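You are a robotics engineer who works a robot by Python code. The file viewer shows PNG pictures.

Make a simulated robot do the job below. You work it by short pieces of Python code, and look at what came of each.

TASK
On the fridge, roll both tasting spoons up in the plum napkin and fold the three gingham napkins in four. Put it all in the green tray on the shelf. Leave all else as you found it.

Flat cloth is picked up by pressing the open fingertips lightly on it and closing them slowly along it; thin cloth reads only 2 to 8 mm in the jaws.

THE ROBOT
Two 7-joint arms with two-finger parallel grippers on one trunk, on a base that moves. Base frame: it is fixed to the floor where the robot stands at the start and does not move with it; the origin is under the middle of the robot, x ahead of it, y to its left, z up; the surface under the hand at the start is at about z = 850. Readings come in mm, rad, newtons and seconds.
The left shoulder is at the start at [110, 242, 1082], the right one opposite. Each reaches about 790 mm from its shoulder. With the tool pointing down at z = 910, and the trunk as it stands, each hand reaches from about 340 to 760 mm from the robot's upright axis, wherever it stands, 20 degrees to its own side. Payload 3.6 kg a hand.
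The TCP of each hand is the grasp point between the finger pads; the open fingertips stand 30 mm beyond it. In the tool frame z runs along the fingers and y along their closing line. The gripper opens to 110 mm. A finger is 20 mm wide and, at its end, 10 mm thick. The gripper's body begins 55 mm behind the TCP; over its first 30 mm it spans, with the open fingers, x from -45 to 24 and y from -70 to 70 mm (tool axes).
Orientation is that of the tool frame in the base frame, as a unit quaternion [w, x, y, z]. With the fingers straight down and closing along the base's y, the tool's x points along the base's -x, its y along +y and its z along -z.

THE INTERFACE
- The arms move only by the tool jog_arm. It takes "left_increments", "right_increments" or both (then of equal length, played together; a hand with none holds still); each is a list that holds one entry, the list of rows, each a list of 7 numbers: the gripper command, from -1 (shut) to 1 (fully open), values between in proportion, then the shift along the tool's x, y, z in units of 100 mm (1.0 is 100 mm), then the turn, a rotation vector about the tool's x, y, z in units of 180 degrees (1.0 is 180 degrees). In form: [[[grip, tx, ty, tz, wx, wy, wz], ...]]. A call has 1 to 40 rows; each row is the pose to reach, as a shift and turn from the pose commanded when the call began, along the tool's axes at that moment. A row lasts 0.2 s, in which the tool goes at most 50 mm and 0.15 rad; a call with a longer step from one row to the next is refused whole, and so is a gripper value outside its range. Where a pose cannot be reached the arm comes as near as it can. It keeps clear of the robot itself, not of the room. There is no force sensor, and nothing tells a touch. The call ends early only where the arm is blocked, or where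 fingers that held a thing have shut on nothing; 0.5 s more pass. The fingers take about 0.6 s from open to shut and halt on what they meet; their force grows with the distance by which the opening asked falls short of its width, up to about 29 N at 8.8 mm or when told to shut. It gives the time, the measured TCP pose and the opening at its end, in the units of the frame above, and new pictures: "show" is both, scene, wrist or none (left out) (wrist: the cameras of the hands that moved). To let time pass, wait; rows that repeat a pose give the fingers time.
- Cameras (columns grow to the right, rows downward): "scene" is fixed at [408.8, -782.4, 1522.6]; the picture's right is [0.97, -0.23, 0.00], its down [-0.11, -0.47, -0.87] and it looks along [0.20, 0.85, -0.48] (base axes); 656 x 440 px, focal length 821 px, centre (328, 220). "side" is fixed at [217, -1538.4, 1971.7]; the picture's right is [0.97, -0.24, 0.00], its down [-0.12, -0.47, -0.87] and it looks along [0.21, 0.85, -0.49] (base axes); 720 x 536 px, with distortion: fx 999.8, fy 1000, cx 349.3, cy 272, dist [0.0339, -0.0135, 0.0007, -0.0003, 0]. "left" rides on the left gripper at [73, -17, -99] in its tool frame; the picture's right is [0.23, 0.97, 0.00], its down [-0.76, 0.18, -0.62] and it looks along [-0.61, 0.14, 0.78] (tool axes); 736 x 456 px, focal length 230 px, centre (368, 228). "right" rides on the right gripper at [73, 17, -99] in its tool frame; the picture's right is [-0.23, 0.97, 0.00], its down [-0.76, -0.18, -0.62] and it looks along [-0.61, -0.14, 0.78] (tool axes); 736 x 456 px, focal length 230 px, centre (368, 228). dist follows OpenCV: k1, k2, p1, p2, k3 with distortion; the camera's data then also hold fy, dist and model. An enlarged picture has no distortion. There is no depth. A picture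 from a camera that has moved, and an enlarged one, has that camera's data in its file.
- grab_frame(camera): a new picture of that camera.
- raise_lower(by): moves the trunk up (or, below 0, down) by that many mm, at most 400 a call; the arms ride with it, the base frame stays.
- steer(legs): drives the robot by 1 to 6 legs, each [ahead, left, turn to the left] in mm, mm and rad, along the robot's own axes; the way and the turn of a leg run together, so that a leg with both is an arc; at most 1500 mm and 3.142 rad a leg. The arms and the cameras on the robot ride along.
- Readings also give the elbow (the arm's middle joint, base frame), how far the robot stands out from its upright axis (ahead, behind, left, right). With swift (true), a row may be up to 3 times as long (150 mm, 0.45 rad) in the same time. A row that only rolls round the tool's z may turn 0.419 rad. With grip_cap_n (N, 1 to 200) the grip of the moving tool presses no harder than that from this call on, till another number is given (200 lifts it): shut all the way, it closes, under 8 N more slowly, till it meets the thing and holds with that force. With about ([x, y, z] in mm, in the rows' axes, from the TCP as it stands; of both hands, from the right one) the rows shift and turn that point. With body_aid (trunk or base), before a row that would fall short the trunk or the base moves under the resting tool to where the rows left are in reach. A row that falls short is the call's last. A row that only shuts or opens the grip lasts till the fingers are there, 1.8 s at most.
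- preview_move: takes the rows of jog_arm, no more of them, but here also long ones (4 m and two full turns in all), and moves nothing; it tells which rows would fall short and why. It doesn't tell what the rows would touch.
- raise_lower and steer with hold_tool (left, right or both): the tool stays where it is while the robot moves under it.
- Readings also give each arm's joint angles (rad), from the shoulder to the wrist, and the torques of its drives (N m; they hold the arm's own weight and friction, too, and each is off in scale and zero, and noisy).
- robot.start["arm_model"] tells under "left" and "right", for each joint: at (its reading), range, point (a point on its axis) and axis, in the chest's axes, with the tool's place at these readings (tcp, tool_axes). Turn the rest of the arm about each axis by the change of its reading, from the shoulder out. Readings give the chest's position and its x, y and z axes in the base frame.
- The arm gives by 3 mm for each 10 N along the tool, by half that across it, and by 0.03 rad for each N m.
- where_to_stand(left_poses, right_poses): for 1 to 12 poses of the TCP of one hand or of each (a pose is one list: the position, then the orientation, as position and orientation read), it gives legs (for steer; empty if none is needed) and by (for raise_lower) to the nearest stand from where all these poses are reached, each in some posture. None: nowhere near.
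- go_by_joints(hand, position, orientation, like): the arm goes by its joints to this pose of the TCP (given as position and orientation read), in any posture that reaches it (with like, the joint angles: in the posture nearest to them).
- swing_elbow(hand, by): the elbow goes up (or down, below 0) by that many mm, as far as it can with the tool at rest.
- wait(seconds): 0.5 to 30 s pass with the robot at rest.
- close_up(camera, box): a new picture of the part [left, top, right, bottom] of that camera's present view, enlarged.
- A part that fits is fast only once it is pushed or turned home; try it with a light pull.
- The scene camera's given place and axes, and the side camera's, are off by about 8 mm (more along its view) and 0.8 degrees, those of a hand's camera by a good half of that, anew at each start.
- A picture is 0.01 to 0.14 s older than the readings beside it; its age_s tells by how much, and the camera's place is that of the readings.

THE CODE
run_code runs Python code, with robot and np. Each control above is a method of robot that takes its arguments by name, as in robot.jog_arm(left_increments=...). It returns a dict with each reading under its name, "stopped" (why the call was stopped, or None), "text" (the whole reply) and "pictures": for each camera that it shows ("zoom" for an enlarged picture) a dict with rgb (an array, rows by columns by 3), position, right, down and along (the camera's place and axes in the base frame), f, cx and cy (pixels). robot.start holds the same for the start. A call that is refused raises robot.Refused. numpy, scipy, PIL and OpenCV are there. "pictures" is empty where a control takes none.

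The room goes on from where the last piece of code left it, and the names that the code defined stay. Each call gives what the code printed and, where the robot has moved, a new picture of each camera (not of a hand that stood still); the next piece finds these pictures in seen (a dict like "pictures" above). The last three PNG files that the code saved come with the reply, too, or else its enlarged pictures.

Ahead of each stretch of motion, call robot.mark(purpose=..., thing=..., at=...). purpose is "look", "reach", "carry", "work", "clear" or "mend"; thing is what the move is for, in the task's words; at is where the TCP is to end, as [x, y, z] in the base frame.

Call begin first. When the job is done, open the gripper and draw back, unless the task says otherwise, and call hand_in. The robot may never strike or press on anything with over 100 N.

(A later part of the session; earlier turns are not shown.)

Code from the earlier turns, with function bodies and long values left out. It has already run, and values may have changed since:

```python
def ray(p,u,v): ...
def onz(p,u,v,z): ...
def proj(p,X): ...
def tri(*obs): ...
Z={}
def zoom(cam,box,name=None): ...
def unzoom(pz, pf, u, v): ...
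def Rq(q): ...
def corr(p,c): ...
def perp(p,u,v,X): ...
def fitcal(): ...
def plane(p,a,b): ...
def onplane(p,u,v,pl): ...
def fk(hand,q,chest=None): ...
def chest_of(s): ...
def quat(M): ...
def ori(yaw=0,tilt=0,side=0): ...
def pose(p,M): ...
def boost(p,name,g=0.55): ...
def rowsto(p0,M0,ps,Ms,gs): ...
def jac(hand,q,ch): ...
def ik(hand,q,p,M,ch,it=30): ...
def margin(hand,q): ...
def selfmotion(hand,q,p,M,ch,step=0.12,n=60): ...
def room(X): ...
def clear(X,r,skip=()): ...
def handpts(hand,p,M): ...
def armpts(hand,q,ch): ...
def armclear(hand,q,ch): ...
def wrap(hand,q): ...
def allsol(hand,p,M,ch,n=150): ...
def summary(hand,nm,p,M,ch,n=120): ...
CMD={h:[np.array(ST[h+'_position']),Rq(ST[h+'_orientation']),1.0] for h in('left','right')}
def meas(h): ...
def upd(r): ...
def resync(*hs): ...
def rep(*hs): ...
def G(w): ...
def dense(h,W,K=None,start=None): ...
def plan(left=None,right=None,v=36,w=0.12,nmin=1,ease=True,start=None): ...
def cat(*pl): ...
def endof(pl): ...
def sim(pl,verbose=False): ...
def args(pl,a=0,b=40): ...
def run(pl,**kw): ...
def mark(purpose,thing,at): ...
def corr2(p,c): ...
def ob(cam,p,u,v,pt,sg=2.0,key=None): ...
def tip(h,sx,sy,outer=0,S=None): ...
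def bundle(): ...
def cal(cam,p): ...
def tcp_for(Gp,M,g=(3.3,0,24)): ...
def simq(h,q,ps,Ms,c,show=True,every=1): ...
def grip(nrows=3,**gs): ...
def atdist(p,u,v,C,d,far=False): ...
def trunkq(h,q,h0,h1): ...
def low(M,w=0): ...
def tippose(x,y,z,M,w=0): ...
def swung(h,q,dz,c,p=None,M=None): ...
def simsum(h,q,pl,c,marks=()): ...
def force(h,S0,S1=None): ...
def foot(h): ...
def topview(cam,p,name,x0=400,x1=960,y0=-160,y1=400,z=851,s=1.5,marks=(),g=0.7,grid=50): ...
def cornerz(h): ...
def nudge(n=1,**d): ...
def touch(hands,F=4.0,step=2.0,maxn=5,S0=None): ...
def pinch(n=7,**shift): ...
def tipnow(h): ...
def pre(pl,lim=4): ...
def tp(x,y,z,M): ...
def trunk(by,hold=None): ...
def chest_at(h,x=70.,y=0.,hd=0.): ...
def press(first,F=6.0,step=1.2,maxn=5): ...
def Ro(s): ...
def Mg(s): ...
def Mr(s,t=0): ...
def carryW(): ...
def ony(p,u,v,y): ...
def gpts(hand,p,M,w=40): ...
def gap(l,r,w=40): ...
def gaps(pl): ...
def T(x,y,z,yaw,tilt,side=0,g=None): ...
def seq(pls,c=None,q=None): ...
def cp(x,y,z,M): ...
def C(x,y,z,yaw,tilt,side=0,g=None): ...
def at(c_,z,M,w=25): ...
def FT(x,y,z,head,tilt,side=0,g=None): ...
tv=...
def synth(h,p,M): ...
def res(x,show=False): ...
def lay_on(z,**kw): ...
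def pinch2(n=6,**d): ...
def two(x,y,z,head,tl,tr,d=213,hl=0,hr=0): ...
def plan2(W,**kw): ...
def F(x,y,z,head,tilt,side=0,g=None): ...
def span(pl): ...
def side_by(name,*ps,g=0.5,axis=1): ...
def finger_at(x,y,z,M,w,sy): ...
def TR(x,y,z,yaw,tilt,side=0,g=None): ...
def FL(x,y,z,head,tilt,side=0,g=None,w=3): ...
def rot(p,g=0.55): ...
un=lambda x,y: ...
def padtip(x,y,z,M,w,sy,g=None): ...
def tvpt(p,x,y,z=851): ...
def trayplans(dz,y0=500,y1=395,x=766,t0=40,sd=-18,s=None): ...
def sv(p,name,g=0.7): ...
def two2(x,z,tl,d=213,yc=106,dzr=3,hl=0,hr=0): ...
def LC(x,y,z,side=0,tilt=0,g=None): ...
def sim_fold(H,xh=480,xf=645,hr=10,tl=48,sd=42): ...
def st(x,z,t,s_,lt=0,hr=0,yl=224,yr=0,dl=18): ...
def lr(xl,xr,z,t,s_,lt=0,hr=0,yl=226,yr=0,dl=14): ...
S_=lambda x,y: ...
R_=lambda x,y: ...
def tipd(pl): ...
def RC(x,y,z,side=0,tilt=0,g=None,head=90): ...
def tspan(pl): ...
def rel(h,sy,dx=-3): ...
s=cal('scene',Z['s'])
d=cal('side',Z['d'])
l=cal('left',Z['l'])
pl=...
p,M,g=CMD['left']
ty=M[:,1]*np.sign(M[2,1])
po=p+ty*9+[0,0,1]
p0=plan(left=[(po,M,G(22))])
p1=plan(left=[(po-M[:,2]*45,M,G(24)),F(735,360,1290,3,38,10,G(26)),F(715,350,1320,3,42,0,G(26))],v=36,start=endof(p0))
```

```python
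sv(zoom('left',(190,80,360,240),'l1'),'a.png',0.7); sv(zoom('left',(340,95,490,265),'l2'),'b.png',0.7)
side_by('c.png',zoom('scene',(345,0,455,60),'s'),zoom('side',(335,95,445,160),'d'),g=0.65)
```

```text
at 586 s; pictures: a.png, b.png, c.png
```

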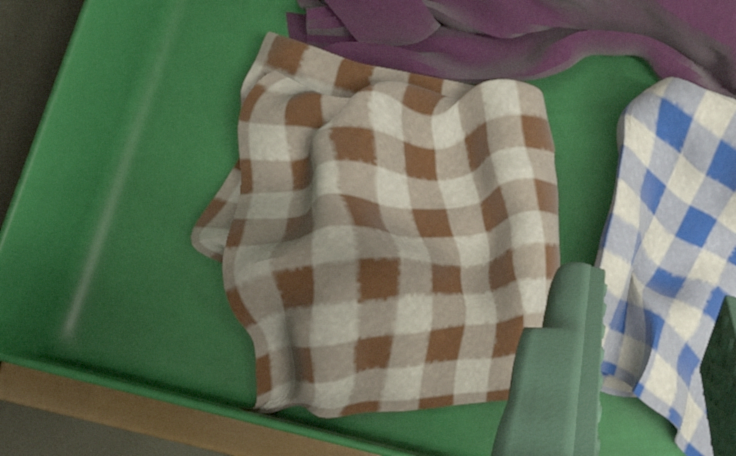

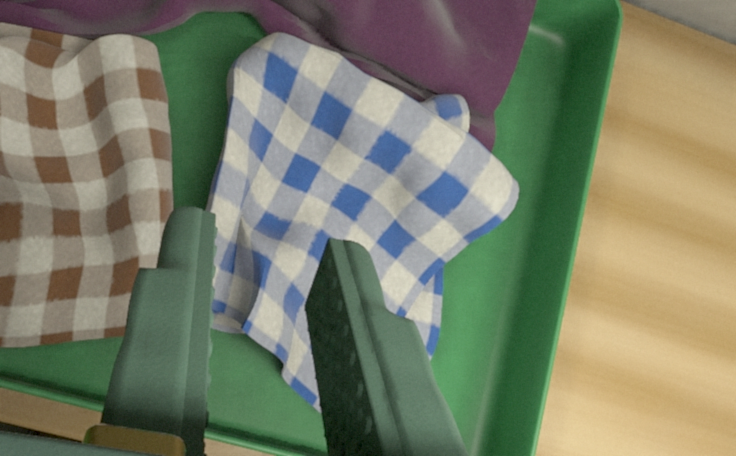

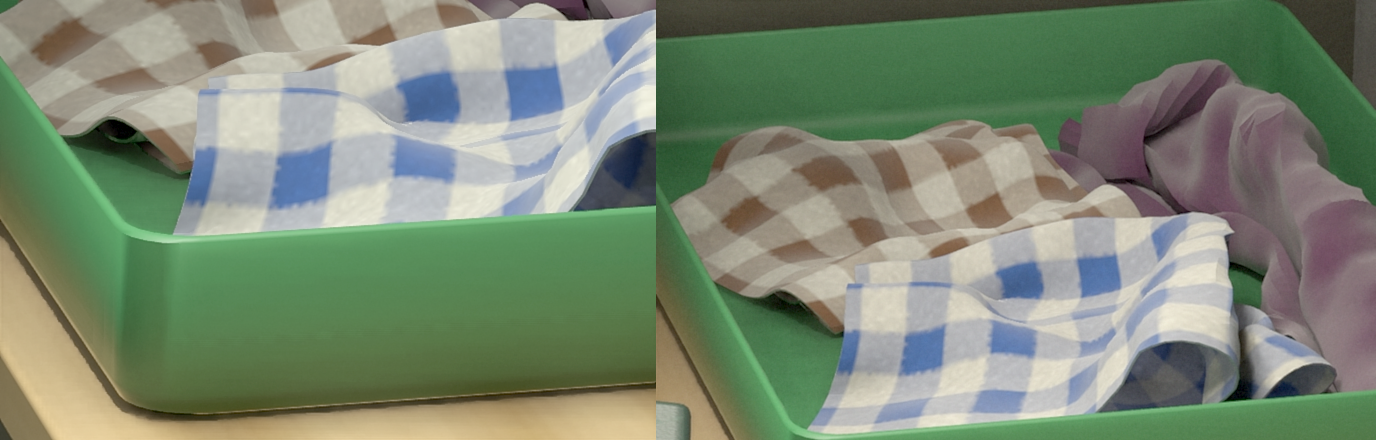

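```python
s=cal('scene',Z['s']); d=cal('side',Z['d']); l2=Z['l2']; l1=Z['l1']
print('corner',onz(d,152,433,1190).round(),onz(d,152,433,1196).round())
print('pleat',tri((s,200,90),(d,191,284),(cal('left',l2),245,327)))
print('ridge',tri((s,210,79),(d,199,265),(cal('left',l2),213,312)))
print('edge',onz(l2,320,411,1190).round(),onz(l2,283,378,1192).round(),'lower',onz(l2,431,357,1190).round(),onz(l2,442,262,1190).round())
print('tube top',tri((d,525,341),(cal('left',l2),516,190)),'far fold',tri((d,680,385),(cal('left',l2),466,105)))
print('brown C',tri((d,20,200),(cal('left',l1),258,408)),'D',onz(l1,194,240,1192).round(),'fold',tri((s,187,172),(d,183,333)))
print('tray floor edge',[onz(l2,u,v,1189).round() for u,v in[(470,440),(530,30),(100,385),(300,435)]])
```

```text
corner [ 693.  286. 1190.] [ 689.  272. 1196.]
pleat (array([ 719.971,  336.13 , 1218.137]), [0.6, 1.4, 0.9])
ridge (array([ 725.162,  350.065, 1217.589]), [1.5, 0.6, 1.4])
edge [ 697.  285. 1190.] [ 708.  306. 1192.] lower [ 735.  236. 1190.] [ 782.  240. 1190.]
tube top (array([ 800.605,  237.105, 1230.625]), [3.9, 3.9]) far fold (array([ 852.818,  253.032, 1202.582]), [0.3, 0.3])
brown C (array([ 688.777,  472.547, 1199.855]), [7.2, 7.2]) D [ 744.  516. 1192.] fold (array([ 721.01 ,  351.536, 1194.982]), [0.7, 0.7])
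tray floor edge [array([ 700.,  207., 1189.]), array([ 914.,  216., 1189.]), array([ 687.,  387., 1189.]), array([ 684.,  292., 1189.])]
at 586 s; pictures: none, as the robot has not moved
```

```python
p1=plan(left=[F(706,305,1255,2,30,0,G(8)),F(703,282,1212,0,23,0,-1),F(703,281,1187.5,0,23,0,-1)],v=30)
p2=plan(left=[F(711,260,1187.5,0,23),F(720,240,1187.5,0,23)],v=10,start=endof(p1))
seq([p1,p2])
if pre(p1):
    mark('mend','blue gingham napkin: top corner',p1['left'][0][-1]); r=run(p1)
    side_by('a.png',zoom('scene',(330,0,570,120),'s'),zoom('side',(320,60,490,175),'d'),g=0.65)
    sv(zoom('left',(200,20,600,290),'l'),'b.png')
```

```text
part 0 gap 
   left 7 bad 0 margin (np.float64(0.79), 5, 4) {'trF': (39, 6), 'trR': (40, 6)} end q [ 1.91  0.65 -1.69  1.21  2.02 -1.61 -2.09] elb [ 369.  408. 1355.]
part 1 gap 
   left 6 bad 0 margin (np.float64(0.84), 5, 5) {'trF': (33, 5), 'trR': (36, 2)} end q [ 1.9   0.52 -1.69  1.11  2.02 -1.6  -2.07] elb [ 389.  373. 1357.]
sim left 7 margin (0.79, 5, 4) {'trF': (39, 6), 'trR': (40, 6)} end q [ 1.91  0.65 -1.69  1.21  2.02 -1.61 -2.09] elb [ 369.  408. 1355.]
left p [ 699.6  280.1 1221.2] err [-0.9 -0.9  2.2] rot 0.004 w 0.0 q [ 1.93  0.65 -1.7   1.22  2.03 -1.61 -2.08] elb [ 369.  409. 1357.] ('trF', 42)
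t 587.5 chest [93.9, 0.1, 1287.1] base [70.3, -1.0, 0.0]
at 588 s; pictures: scene, left, side, a.png, b.png
```

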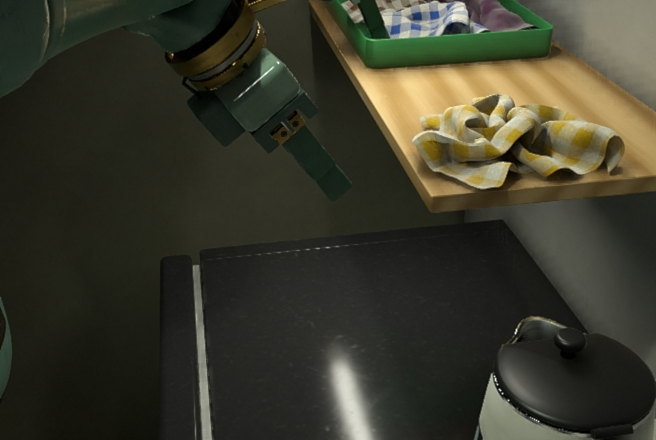

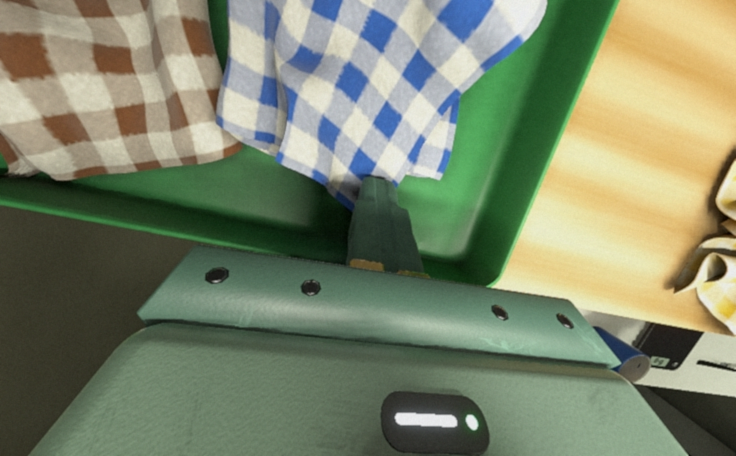

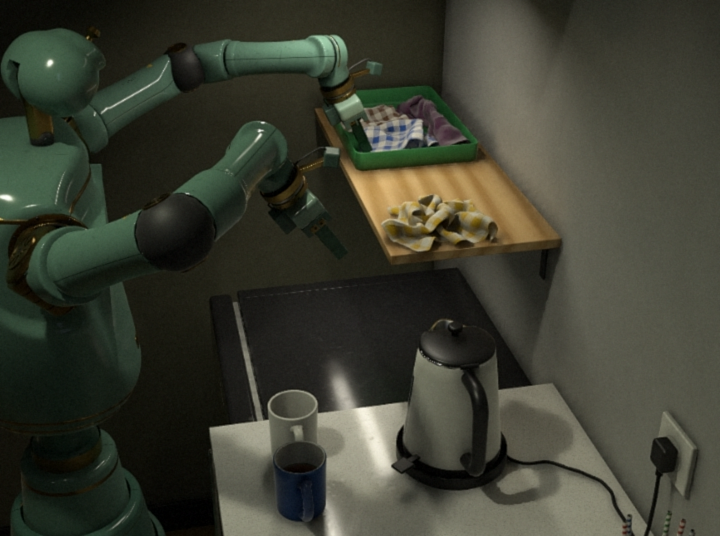

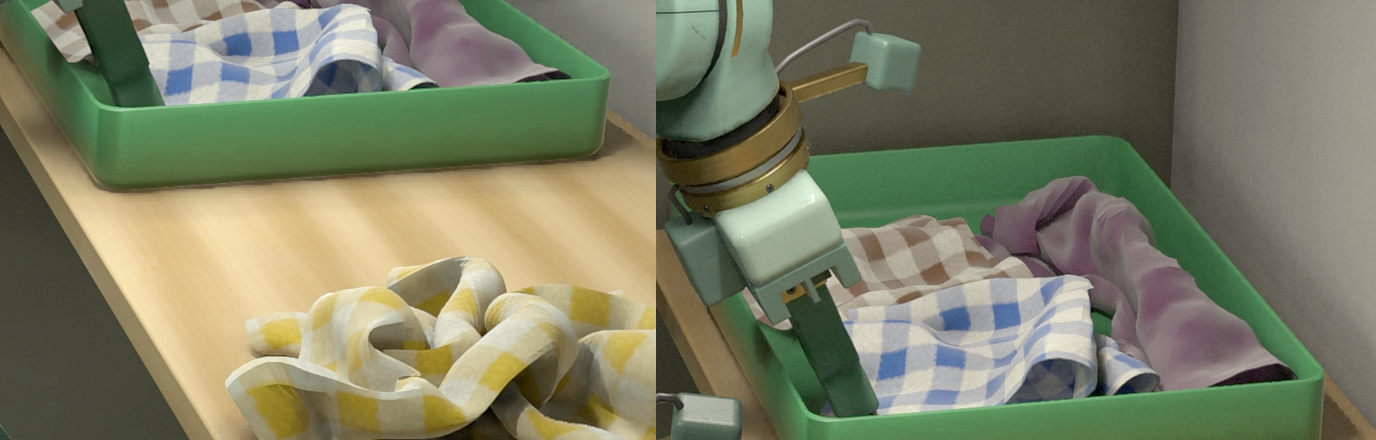

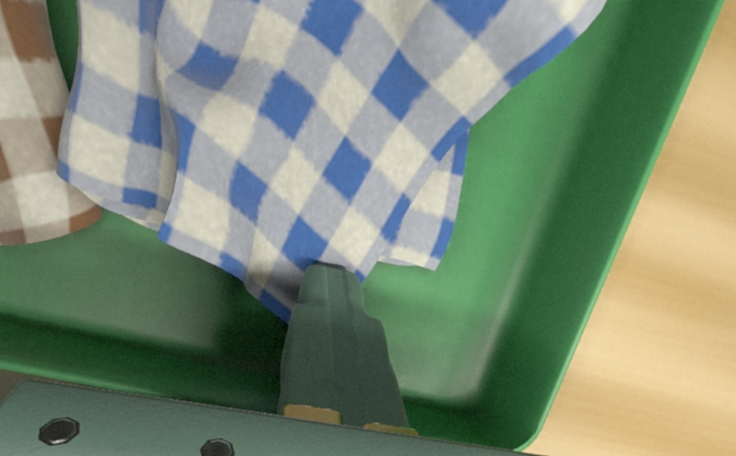

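```python
p2=plan(left=[F(711,260,1187.2,0,23),F(720,242,1187.5,0,23)],v=10)
mark('mend','blue gingham napkin: draw the top corner onto the others',p2['left'][0][-1]); r=run(p2)
side_by('a.png',zoom('scene',(330,0,570,120),'s'),zoom('side',(320,60,490,175),'d'),g=0.65)
sv(zoom('left',(150,0,550,270),'l'),'b.png')
```

```text
left p [ 715.8  242.4 1221.3] err [-1.7  0.4  2.3] rot 0.006 w 0.0 q [ 1.93  0.53 -1.73  1.12  2.05 -1.6  -2.07] elb [ 387.  374. 1361.] ('trF', 35)
t 589.1 chest [93.4, 0.2, 1286.3] base [70.2, -1.0, 0.0]
at 589 s; pictures: scene, left, side, a.png, b.png
```

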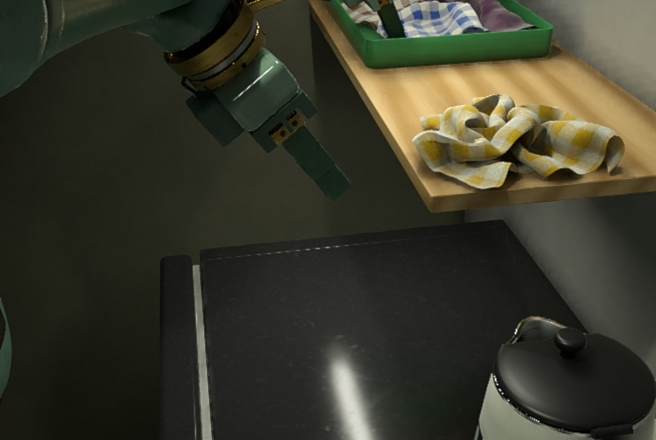

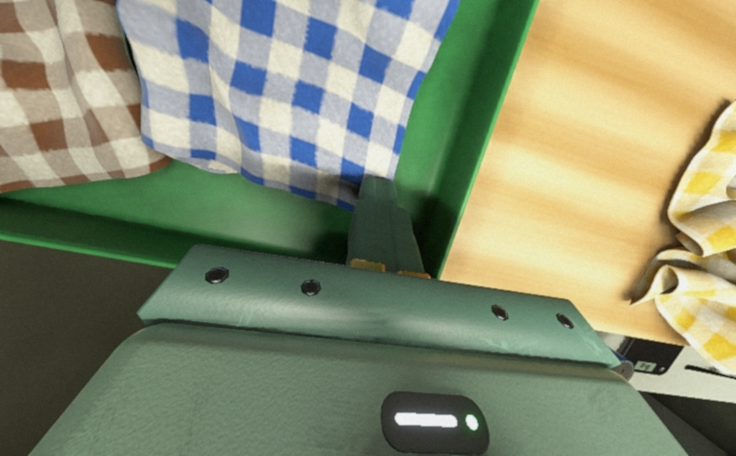

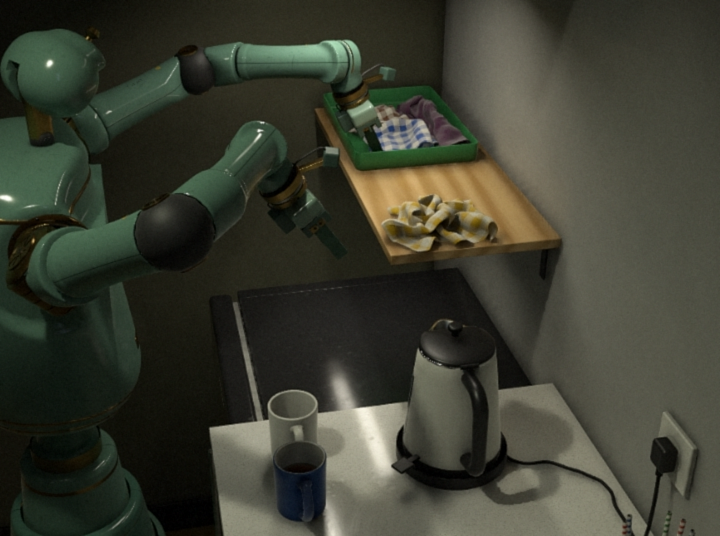

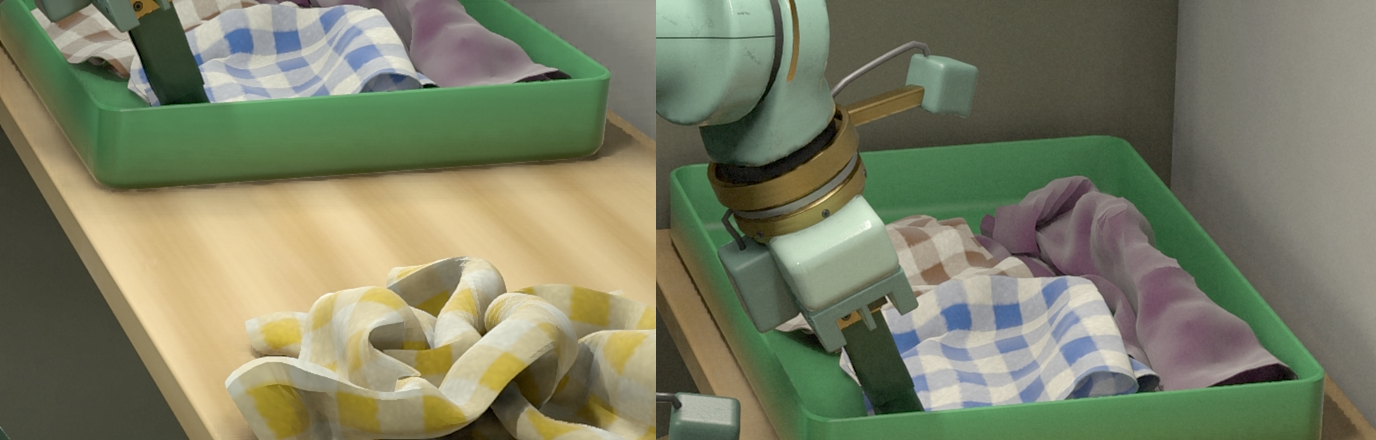

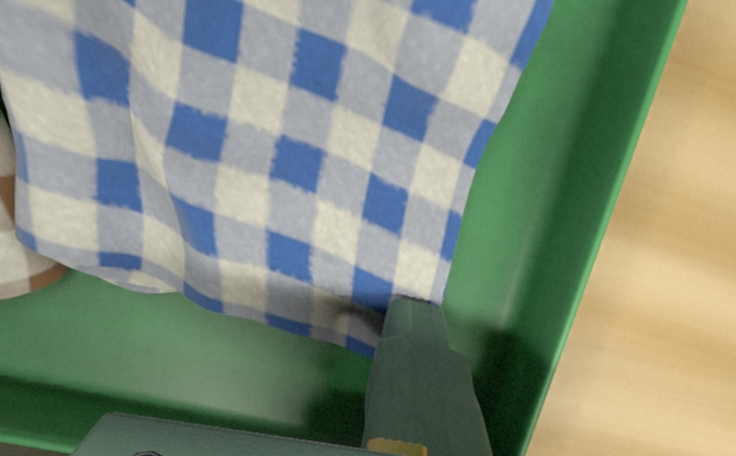

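```python
p1=plan(left=[F(719,243,1215,0,24),F(712,320,1262,1,27),F(704,430,1268,2,27),F(702,474,1250,2,25)],v=38)
p2=plan(left=[F(700,468,1188,2,21),F(715,505,1188,2,21)],v=20,start=endof(p1))
seq([p1,p2])
if pre(p1):
    mark('mend','brown gingham napkin: top corner',p1['left'][0][-1]); r=run(p1)
    side_by('a.png',zoom('scene',(330,0,570,120),'s'),zoom('side',(320,60,490,175),'d'),g=0.65)
    sv(zoom('left',(240,10,520,210),'l'),'b.png')
    tv(650,950,180,570,s=2.4,z=1196,name='c.png',cams=('left',),g=0.7)
```

```text
part 0 gap 
   left 9 bad 0 margin (np.float64(0.41), 7, 8) {'wallL': (25, 8)} end q [ 1.99  0.76 -1.62  0.74  2.13 -1.73 -2.6 ] elb [ 345.  436. 1366.]
part 1 gap 
   left 7 bad 0 margin (np.float64(0.06), 7, 6) {'wallL': (-6, 6), 'trF': (38, 6), 'trL': (42, 6)} end q [ 1.85  0.54 -1.59  0.2   2.15 -1.7  -2.94] elb [ 389.  378. 1343.]
sim left 9 margin (0.41, 7, 8) {'wallL': (25, 8)} end q [ 1.99  0.76 -1.62  0.74  2.13 -1.73 -2.6 ] elb [ 345.  436. 1366.]
left p [ 697.5  474.2 1281.9] err [-0.9  0.3  0.5] rot 0.005 w 0.0 q [ 1.97  0.78 -1.57  0.77  2.1  -1.75 -2.58] elb [ 343.  440. 1363.] ('wallL', 25)
t 591.2 chest [93.9, 0.3, 1287.0] base [70.3, -1.0, 0.0]
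at 591 s; pictures: scene, left, side, a.png, b.png, c.png
```

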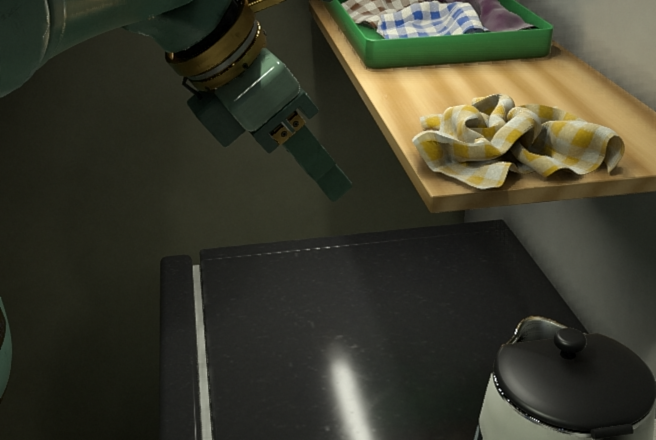

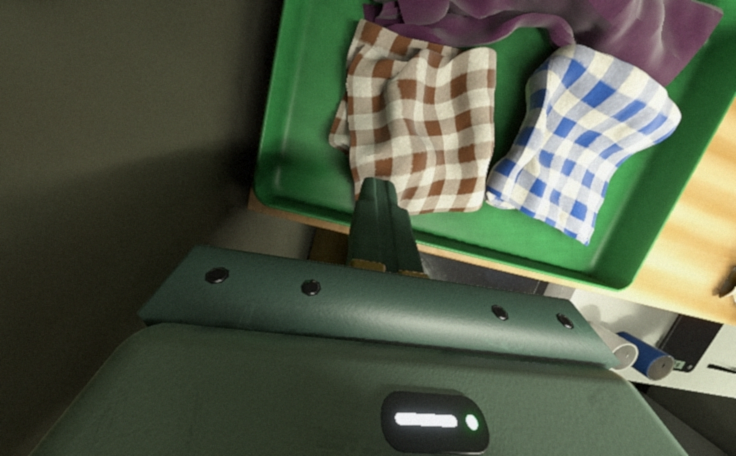

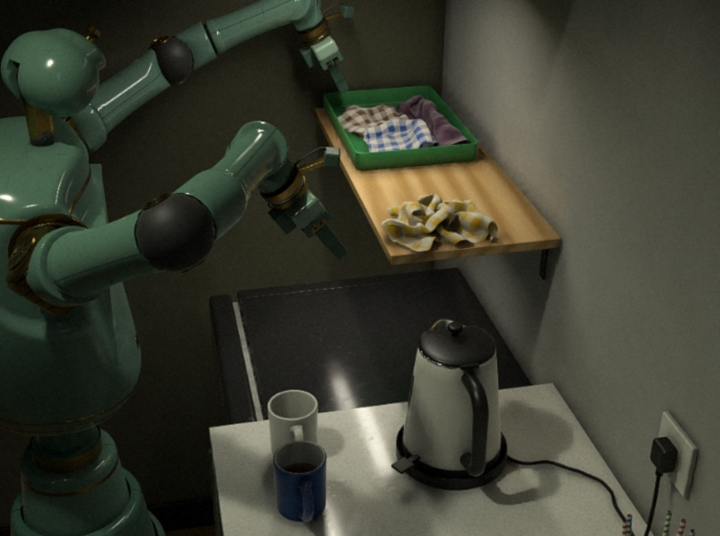

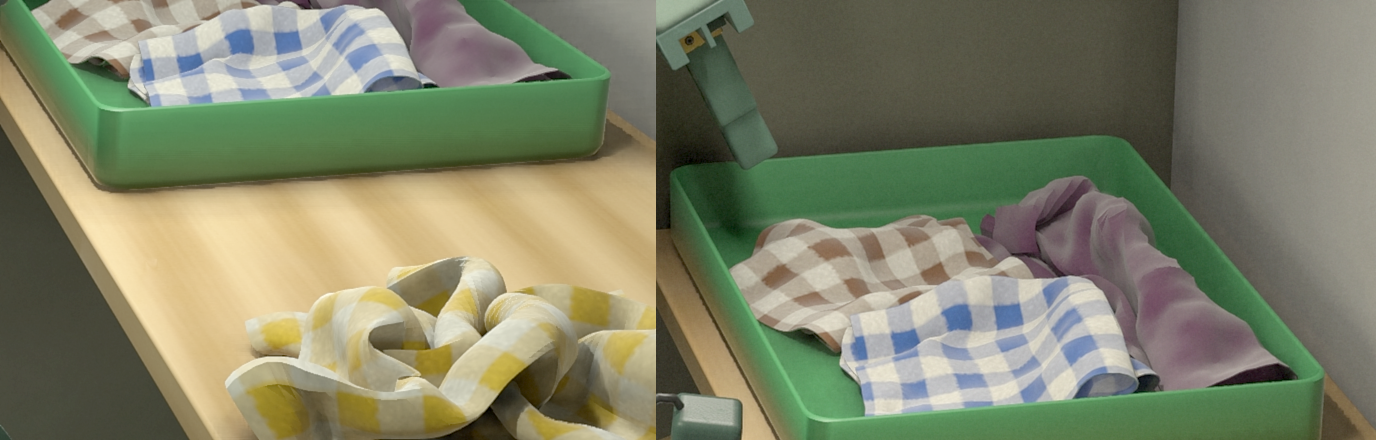

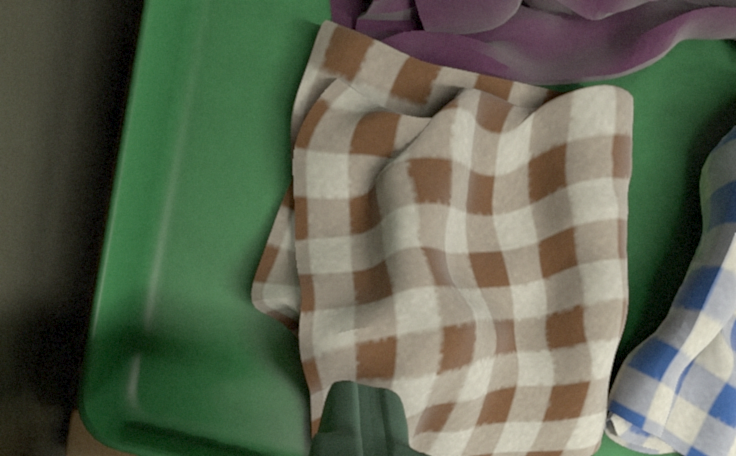

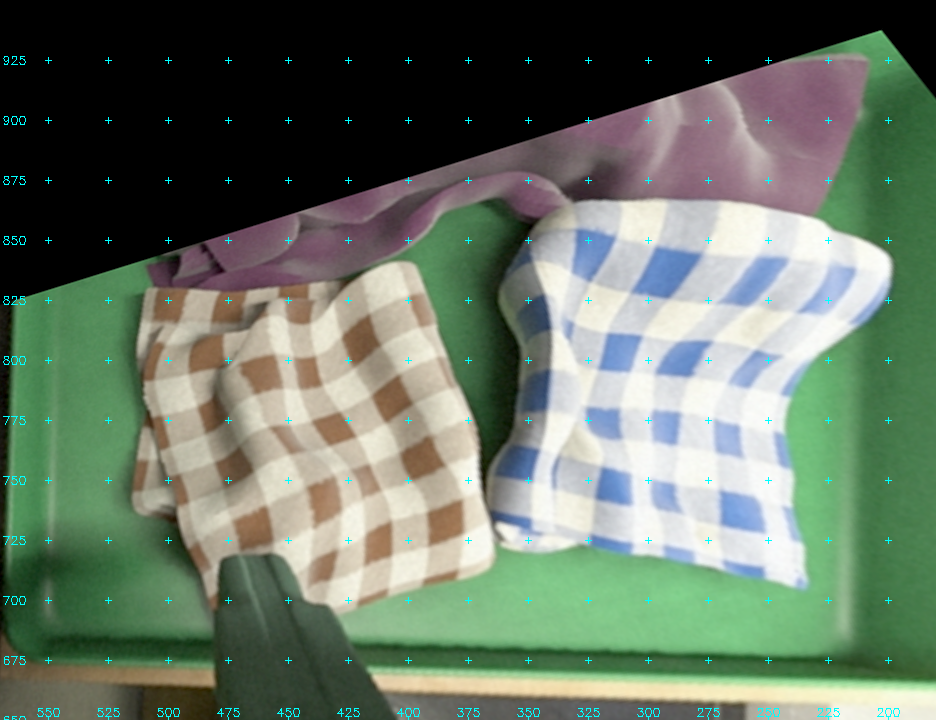

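```python
for hd,tl,sd in[(10,18,-15),(25,22,-10),(40,26,0),(50,28,0),(15,20,-22)]:
    p1=plan(left=[FL(702,466,1220,hd,tl,sd),FL(701,465,1188,hd,tl,sd)],v=24)
    p2=plan(left=[FL(718,496,1188,hd,tl,sd)],v=10,start=endof(p1))
    print(hd,tl,sd); seq([cat(p1,p2)])
    W=FL(701,465,1188,hd,tl,sd); X=np.array([W[0]+W[1]@[sx,sy*(10 if z>5 else 15),z] for sx in(-10,10) for sy in(-1,1) for z in np.linspace(30,-20,11)])
    k=X[:,2]<1226; print('  min x below rim',X[k,0].min().round(1))
```

```text
10 18 -15
part 0 gap 
   left 13 bad 0 margin (np.float64(0.33), 4, 12) {'wallL': (30, 12), 'trF': (22, 12)} end q [ 1.86  0.49 -1.71  0.37  1.93 -1.73 -2.53] elb [ 395.  364. 1345.]
  min x below rim 689.8
25 22 -10
part 0 gap 
   left 15 bad 0 margin (np.float64(0.44), 4, 14) {'wallL': (30, 14), 'trF': (24, 8)} end q [ 1.88  0.55 -1.74  0.47  1.93 -1.72 -2.23] elb [ 388.  379. 1346.]
  min x below rim 684.7
40 26 0
part 0 gap 
   left 17 bad 0 margin (np.float64(0.52), 7, 0) {'wallL': (21, 16), 'trF': (30, 16)} end q [ 1.9   0.68 -1.75  0.71  1.9  -1.63 -1.92] elb [ 366.  417. 1347.]
  min x below rim 677.9
50 28 0
part 0 gap 
   left 19 bad 0 margin (np.float64(0.53), 7, 0) {'wallL': (25, 18), 'trF': (26, 18)} end q [ 1.91  0.65 -1.81  0.71  1.87 -1.66 -1.71] elb [ 371.  409. 1349.]
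  min x below rim 677.4
15 20 -22
part 0 gap 
   left 15 bad 0 margin (np.float64(0.4), 4, 14) {'wallL': (32, 0), 'trF': (11, 8)} end q [ 1.87  0.48 -1.79  0.44  1.85 -1.75 -2.32] elb [ 398.  359. 1344.]
  min x below rim 689.3
at 591 s; pictures: none, as the robot has not moved
```

```python
hd,tl,sd=18,19,-8
p1=plan(left=[FL(703,464,1220,hd,tl,sd),FL(701,463,1187.8,hd,tl,sd)],v=24)
p2=plan(left=[FL(708,478,1187.8,hd,tl,sd),FL(716,493,1188,hd,tl,sd)],v=10,start=endof(p1))
seq([cat(p1,p2)])
if pre(p1):
    mark('mend','brown gingham napkin: top corner',p1['left'][0][-1]); r=run(p1)
    side_by('a.png',zoom('scene',(330,0,570,120),'s'),zoom('side',(320,60,490,175),'d'),g=0.65)
    sv(zoom('left',(200,0,600,250),'l'),'b.png')
```

```text
part 0 gap 
   left 12 bad 0 margin (np.float64(0.33), 4, 11) {'wallL': (24, 11), 'trF': (28, 6)} end q [ 1.87  0.52 -1.69  0.36  1.99 -1.74 -2.44] elb [ 392.  371. 1346.]
sim left 7 margin (0.51, 7, 0) {'wallL': (31, 0), 'trF': (28, 6)} end q [ 1.91  0.67 -1.73  0.78  2.   -1.78 -2.16] elb [ 367.  414. 1350.]
left p [ 701.1  458.7 1221.8] err [-1.  -0.3  1.1] rot 0.003 w 0.0 q [ 1.91  0.68 -1.73  0.79  2.   -1.79 -2.15] elb [ 365.  416. 1351.] ('trF', 31)
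t 592.9 chest [93.6, 0.3, 1287.8] base [70.3, -1.0, 0.0]
at 593 s; pictures: scene, left, side, a.png, b.png
```

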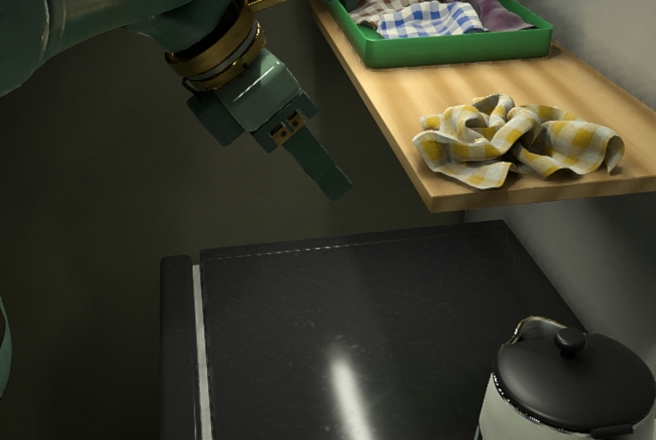

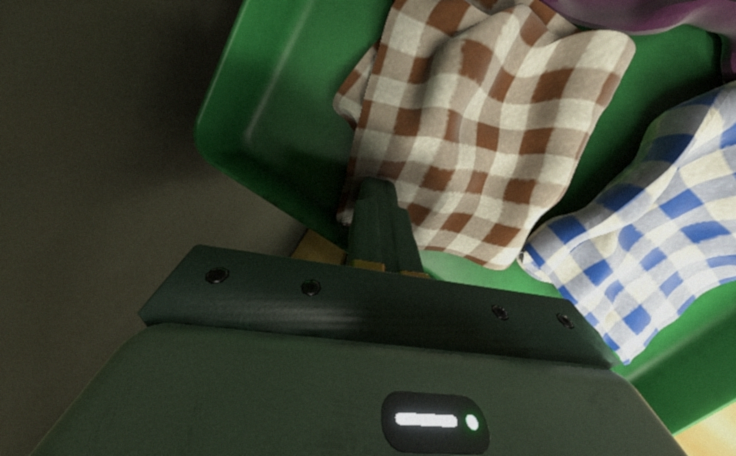

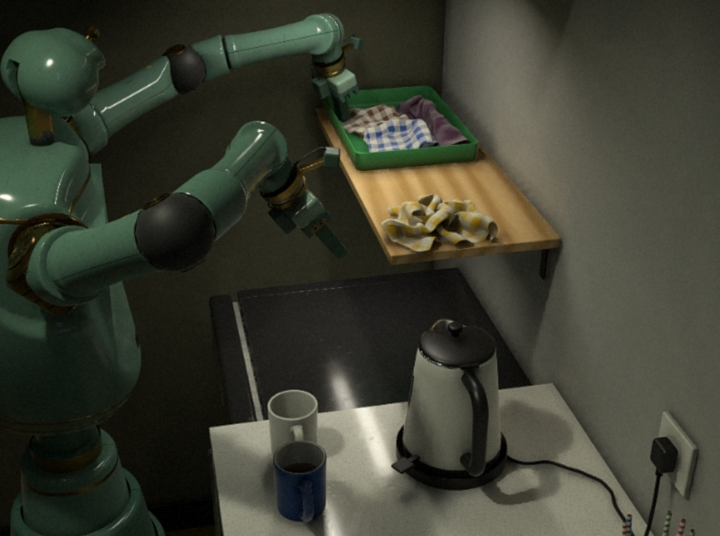

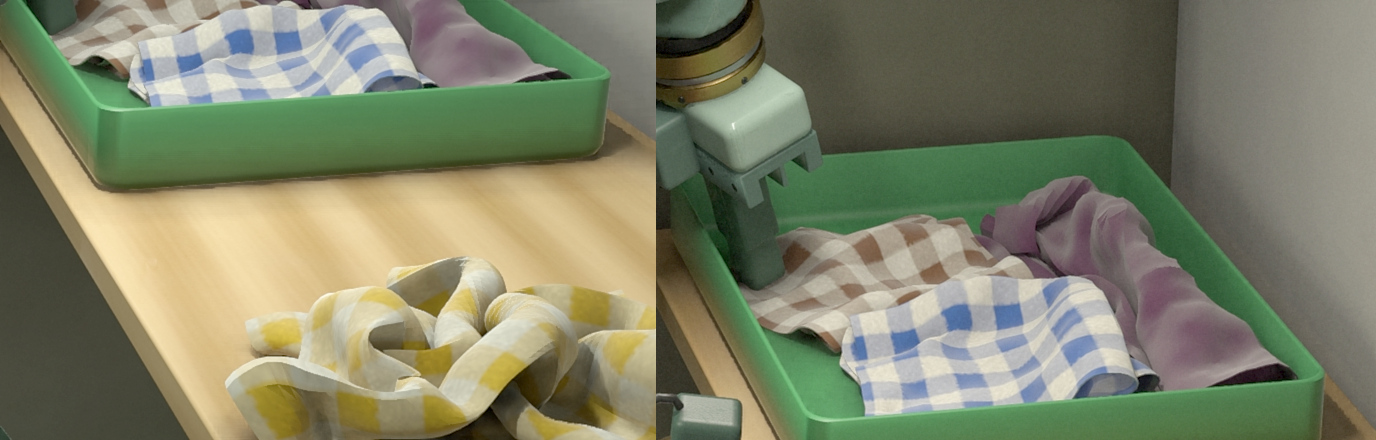

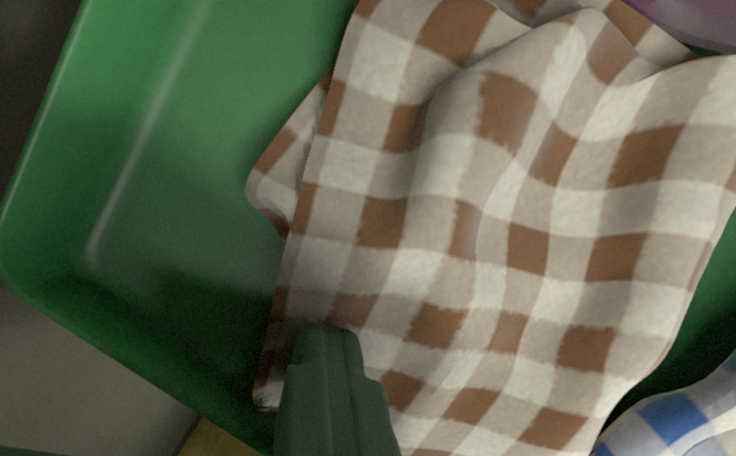

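```python
p2=plan(left=[FL(702,464,1186.2,hd,tl,sd),FL(709,478,1186.2,hd,tl,sd),FL(717,492,1186.6,hd,tl,sd)],v=10)
mark('mend','brown gingham napkin: draw the top corner onto the others',p2['left'][0][-1]); r=run(p2)
side_by('a.png',zoom('scene',(330,0,570,120),'s'),zoom('side',(320,60,490,175),'d'),g=0.65)
sv(zoom('left',(250,0,650,280),'l'),'b.png')
```

```text
left p [ 716.5  486.4 1222.2] err [-1.6 -1.6  2.7] rot 0.008 w 0.0 q [ 1.87  0.53 -1.67  0.39  1.98 -1.75 -2.42] elb [ 391.  374. 1346.] ('wallL', 26)
t 594.5 chest [93.0, -0.5, 1287.8] base [70.2, -1.0, 0.0]
at 595 s; pictures: scene, left, side, a.png, b.png
```

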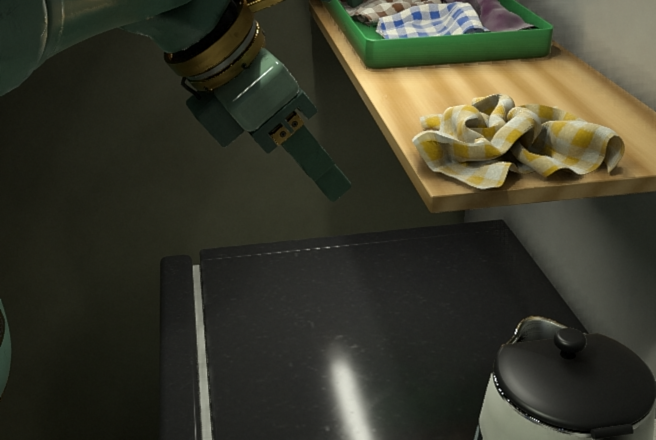

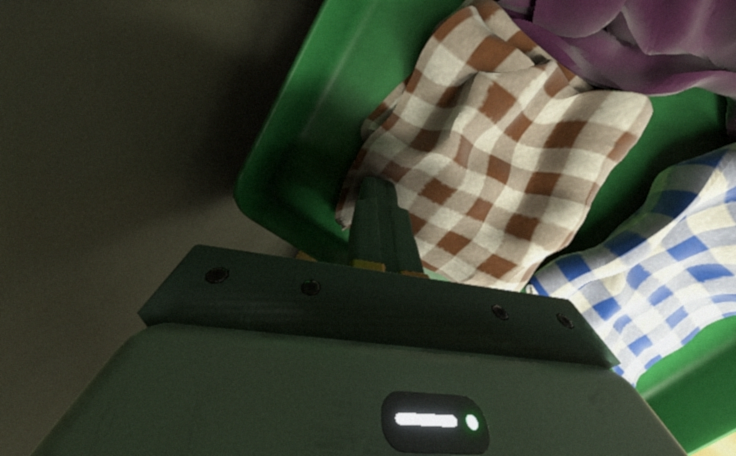

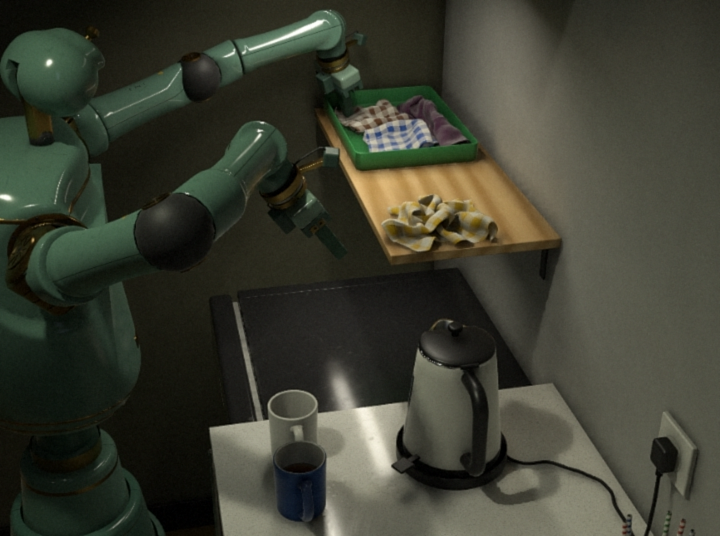

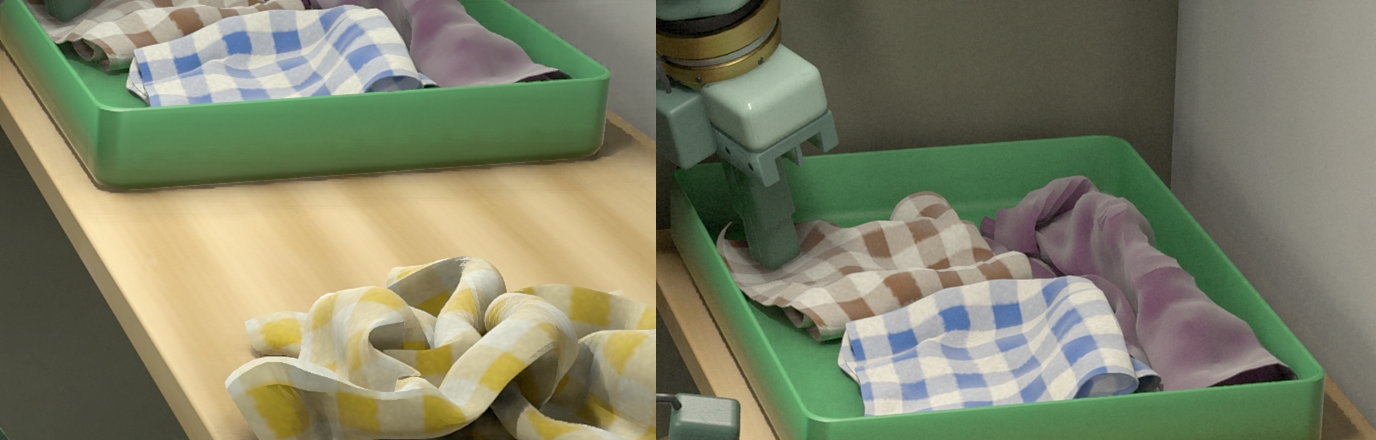

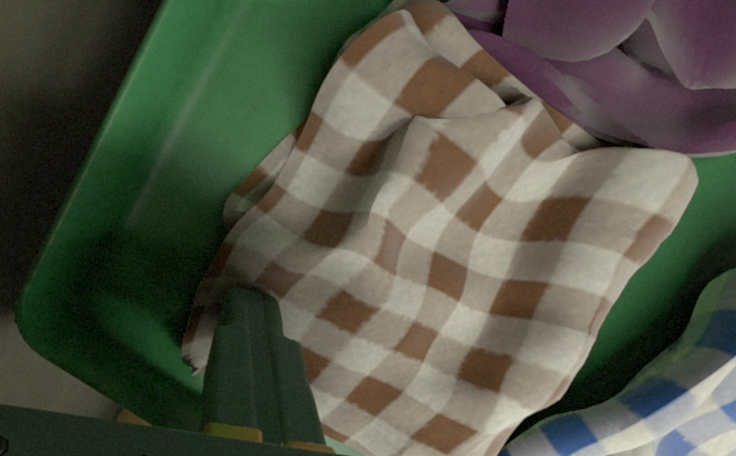

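```python
p1=plan(left=[FL(716,490,1215,hd,tl,sd),F(700,440,1275,10,28,-4,G(8)),F(690,350,1310,3,36,0,G(16))],v=40)
if pre(p1):
    mark('clear','brown gingham napkin',p1['left'][0][-1]); r=run(p1)
    side_by('a.png',zoom('scene',(330,0,570,120),'s'),zoom('side',(320,60,490,175),'d'),g=0.65)
    tv(650,950,180,570,s=2.4,z=1196,name='b.png',cams=('left',),g=0.7)
    side_by('c.png',zoom('scene',(400,70,640,210),'sy'),zoom('side',(370,175,510,265),'dy'),g=0.8)
```

```text
sim left 7 margin (-0.95, 4, 6) {'wallL': (27, 0)} end q [ 1.83 -0.17 -2.15 -0.92  2.86 -2.02 -3.02] elb [ 413.  165. 1327.]
left p [ 679.1  348.4 1341.1] err [-1.4 -1.1  1. ] rot 0.005 w 15.8 q [ 2.12  0.83 -1.64  1.32  1.99 -1.66 -2.09] elb [ 321.  452. 1390.] ('wallL', 72)
t 596.4 chest [94.1, -0.4, 1285.6] base [70.2, -1.0, 0.0]
at 596 s; pictures: scene, left, side, a.png, b.png, c.png
```

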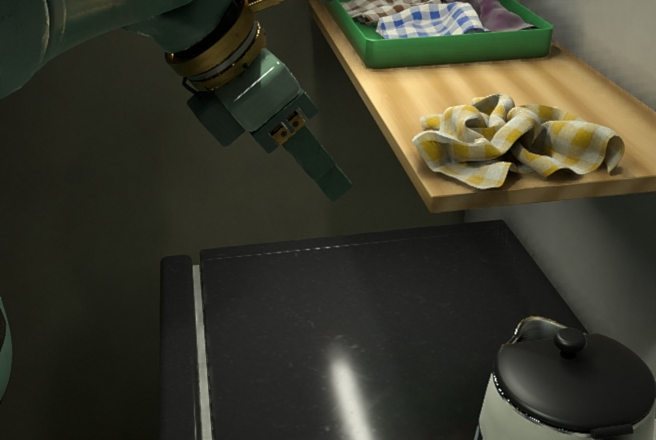

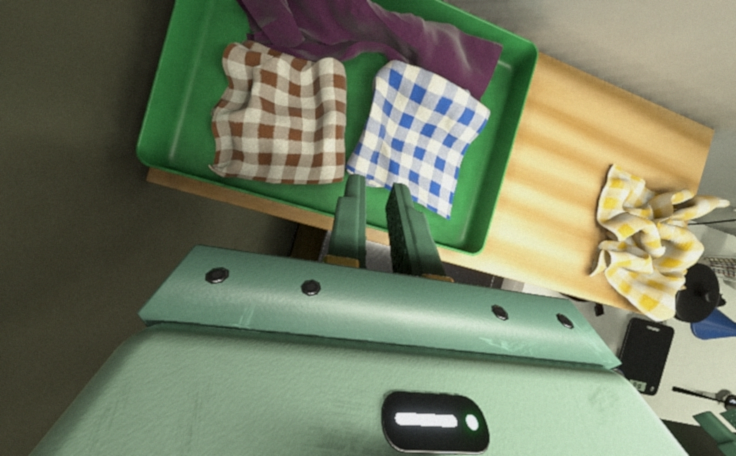

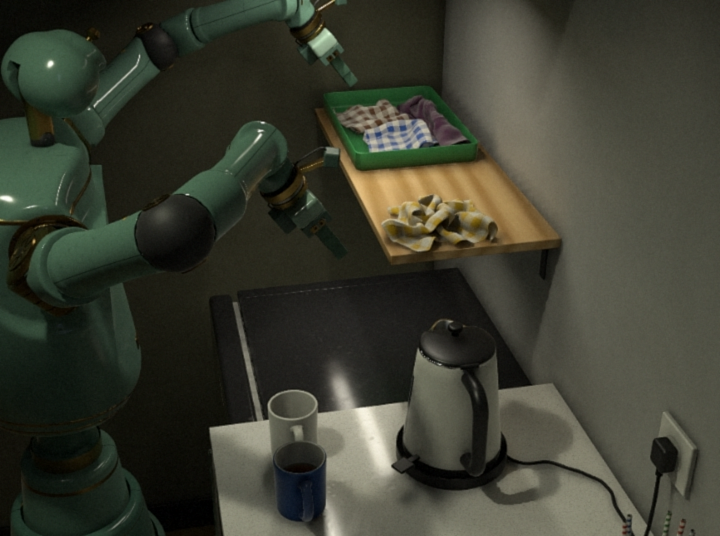

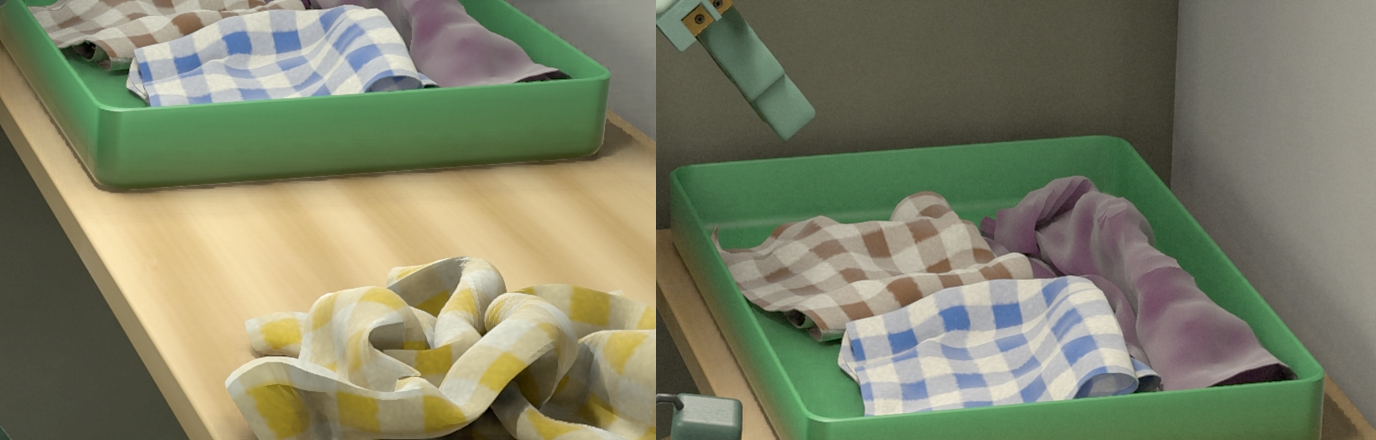

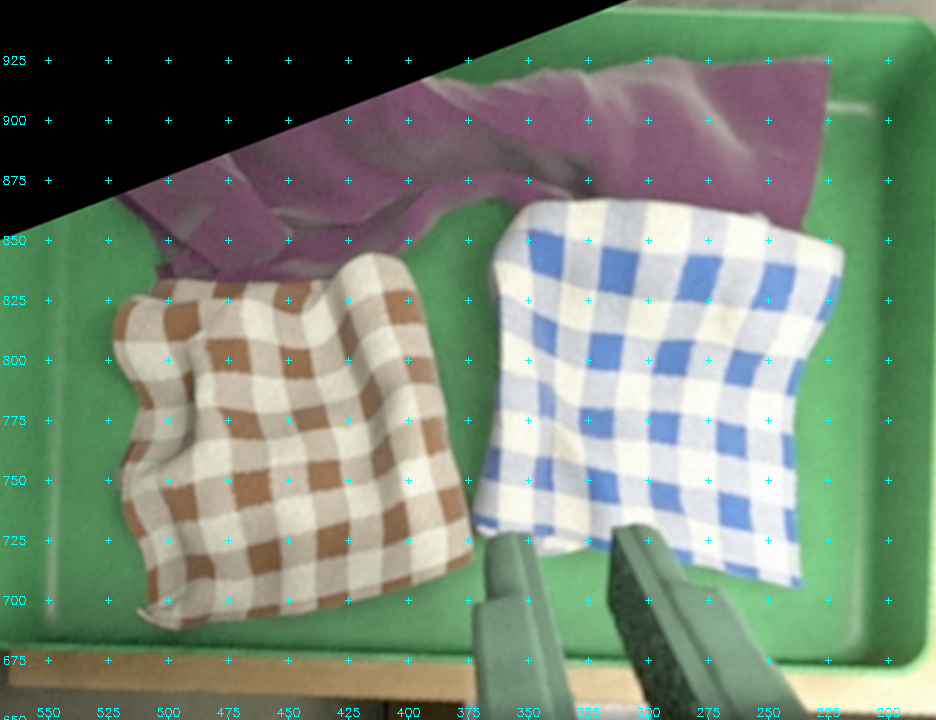

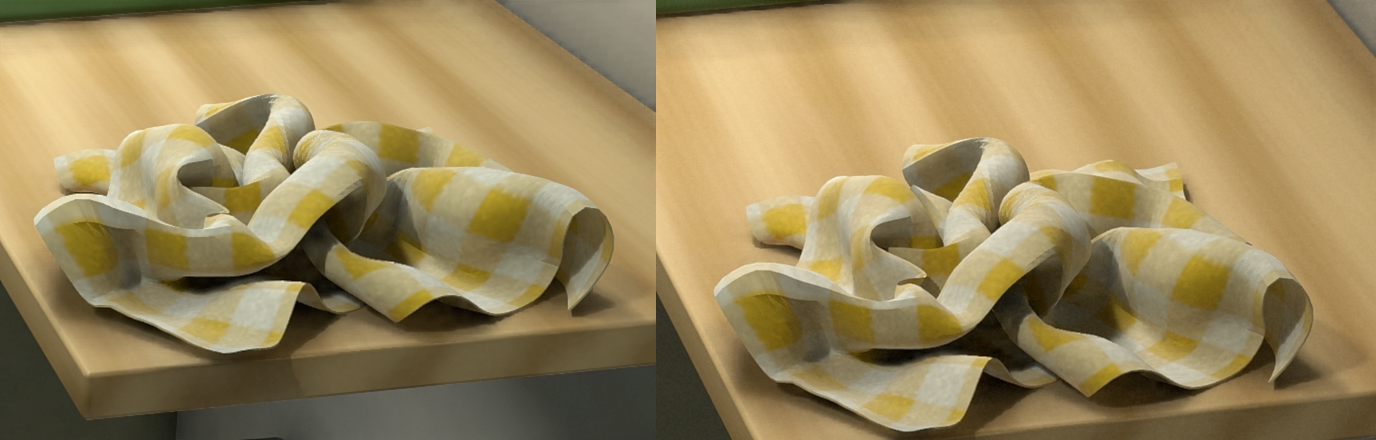

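```python
side_by('a.png',zoom('left',(570,150,736,330),'ly'),zoom('right',(110,0,330,136),'ry'),g=0.85)
side_by('b.png',zoom('scene',(405,95,505,162),'s'),zoom('side',(375,190,445,242),'d'),g=0.8)
side_by('c.png',zoom('left',(575,230,665,290),'l'),zoom('right',(120,0,210,60),'r'),g=0.85)
```

```text
at 596 s; pictures: a.png, b.png, c.png
```

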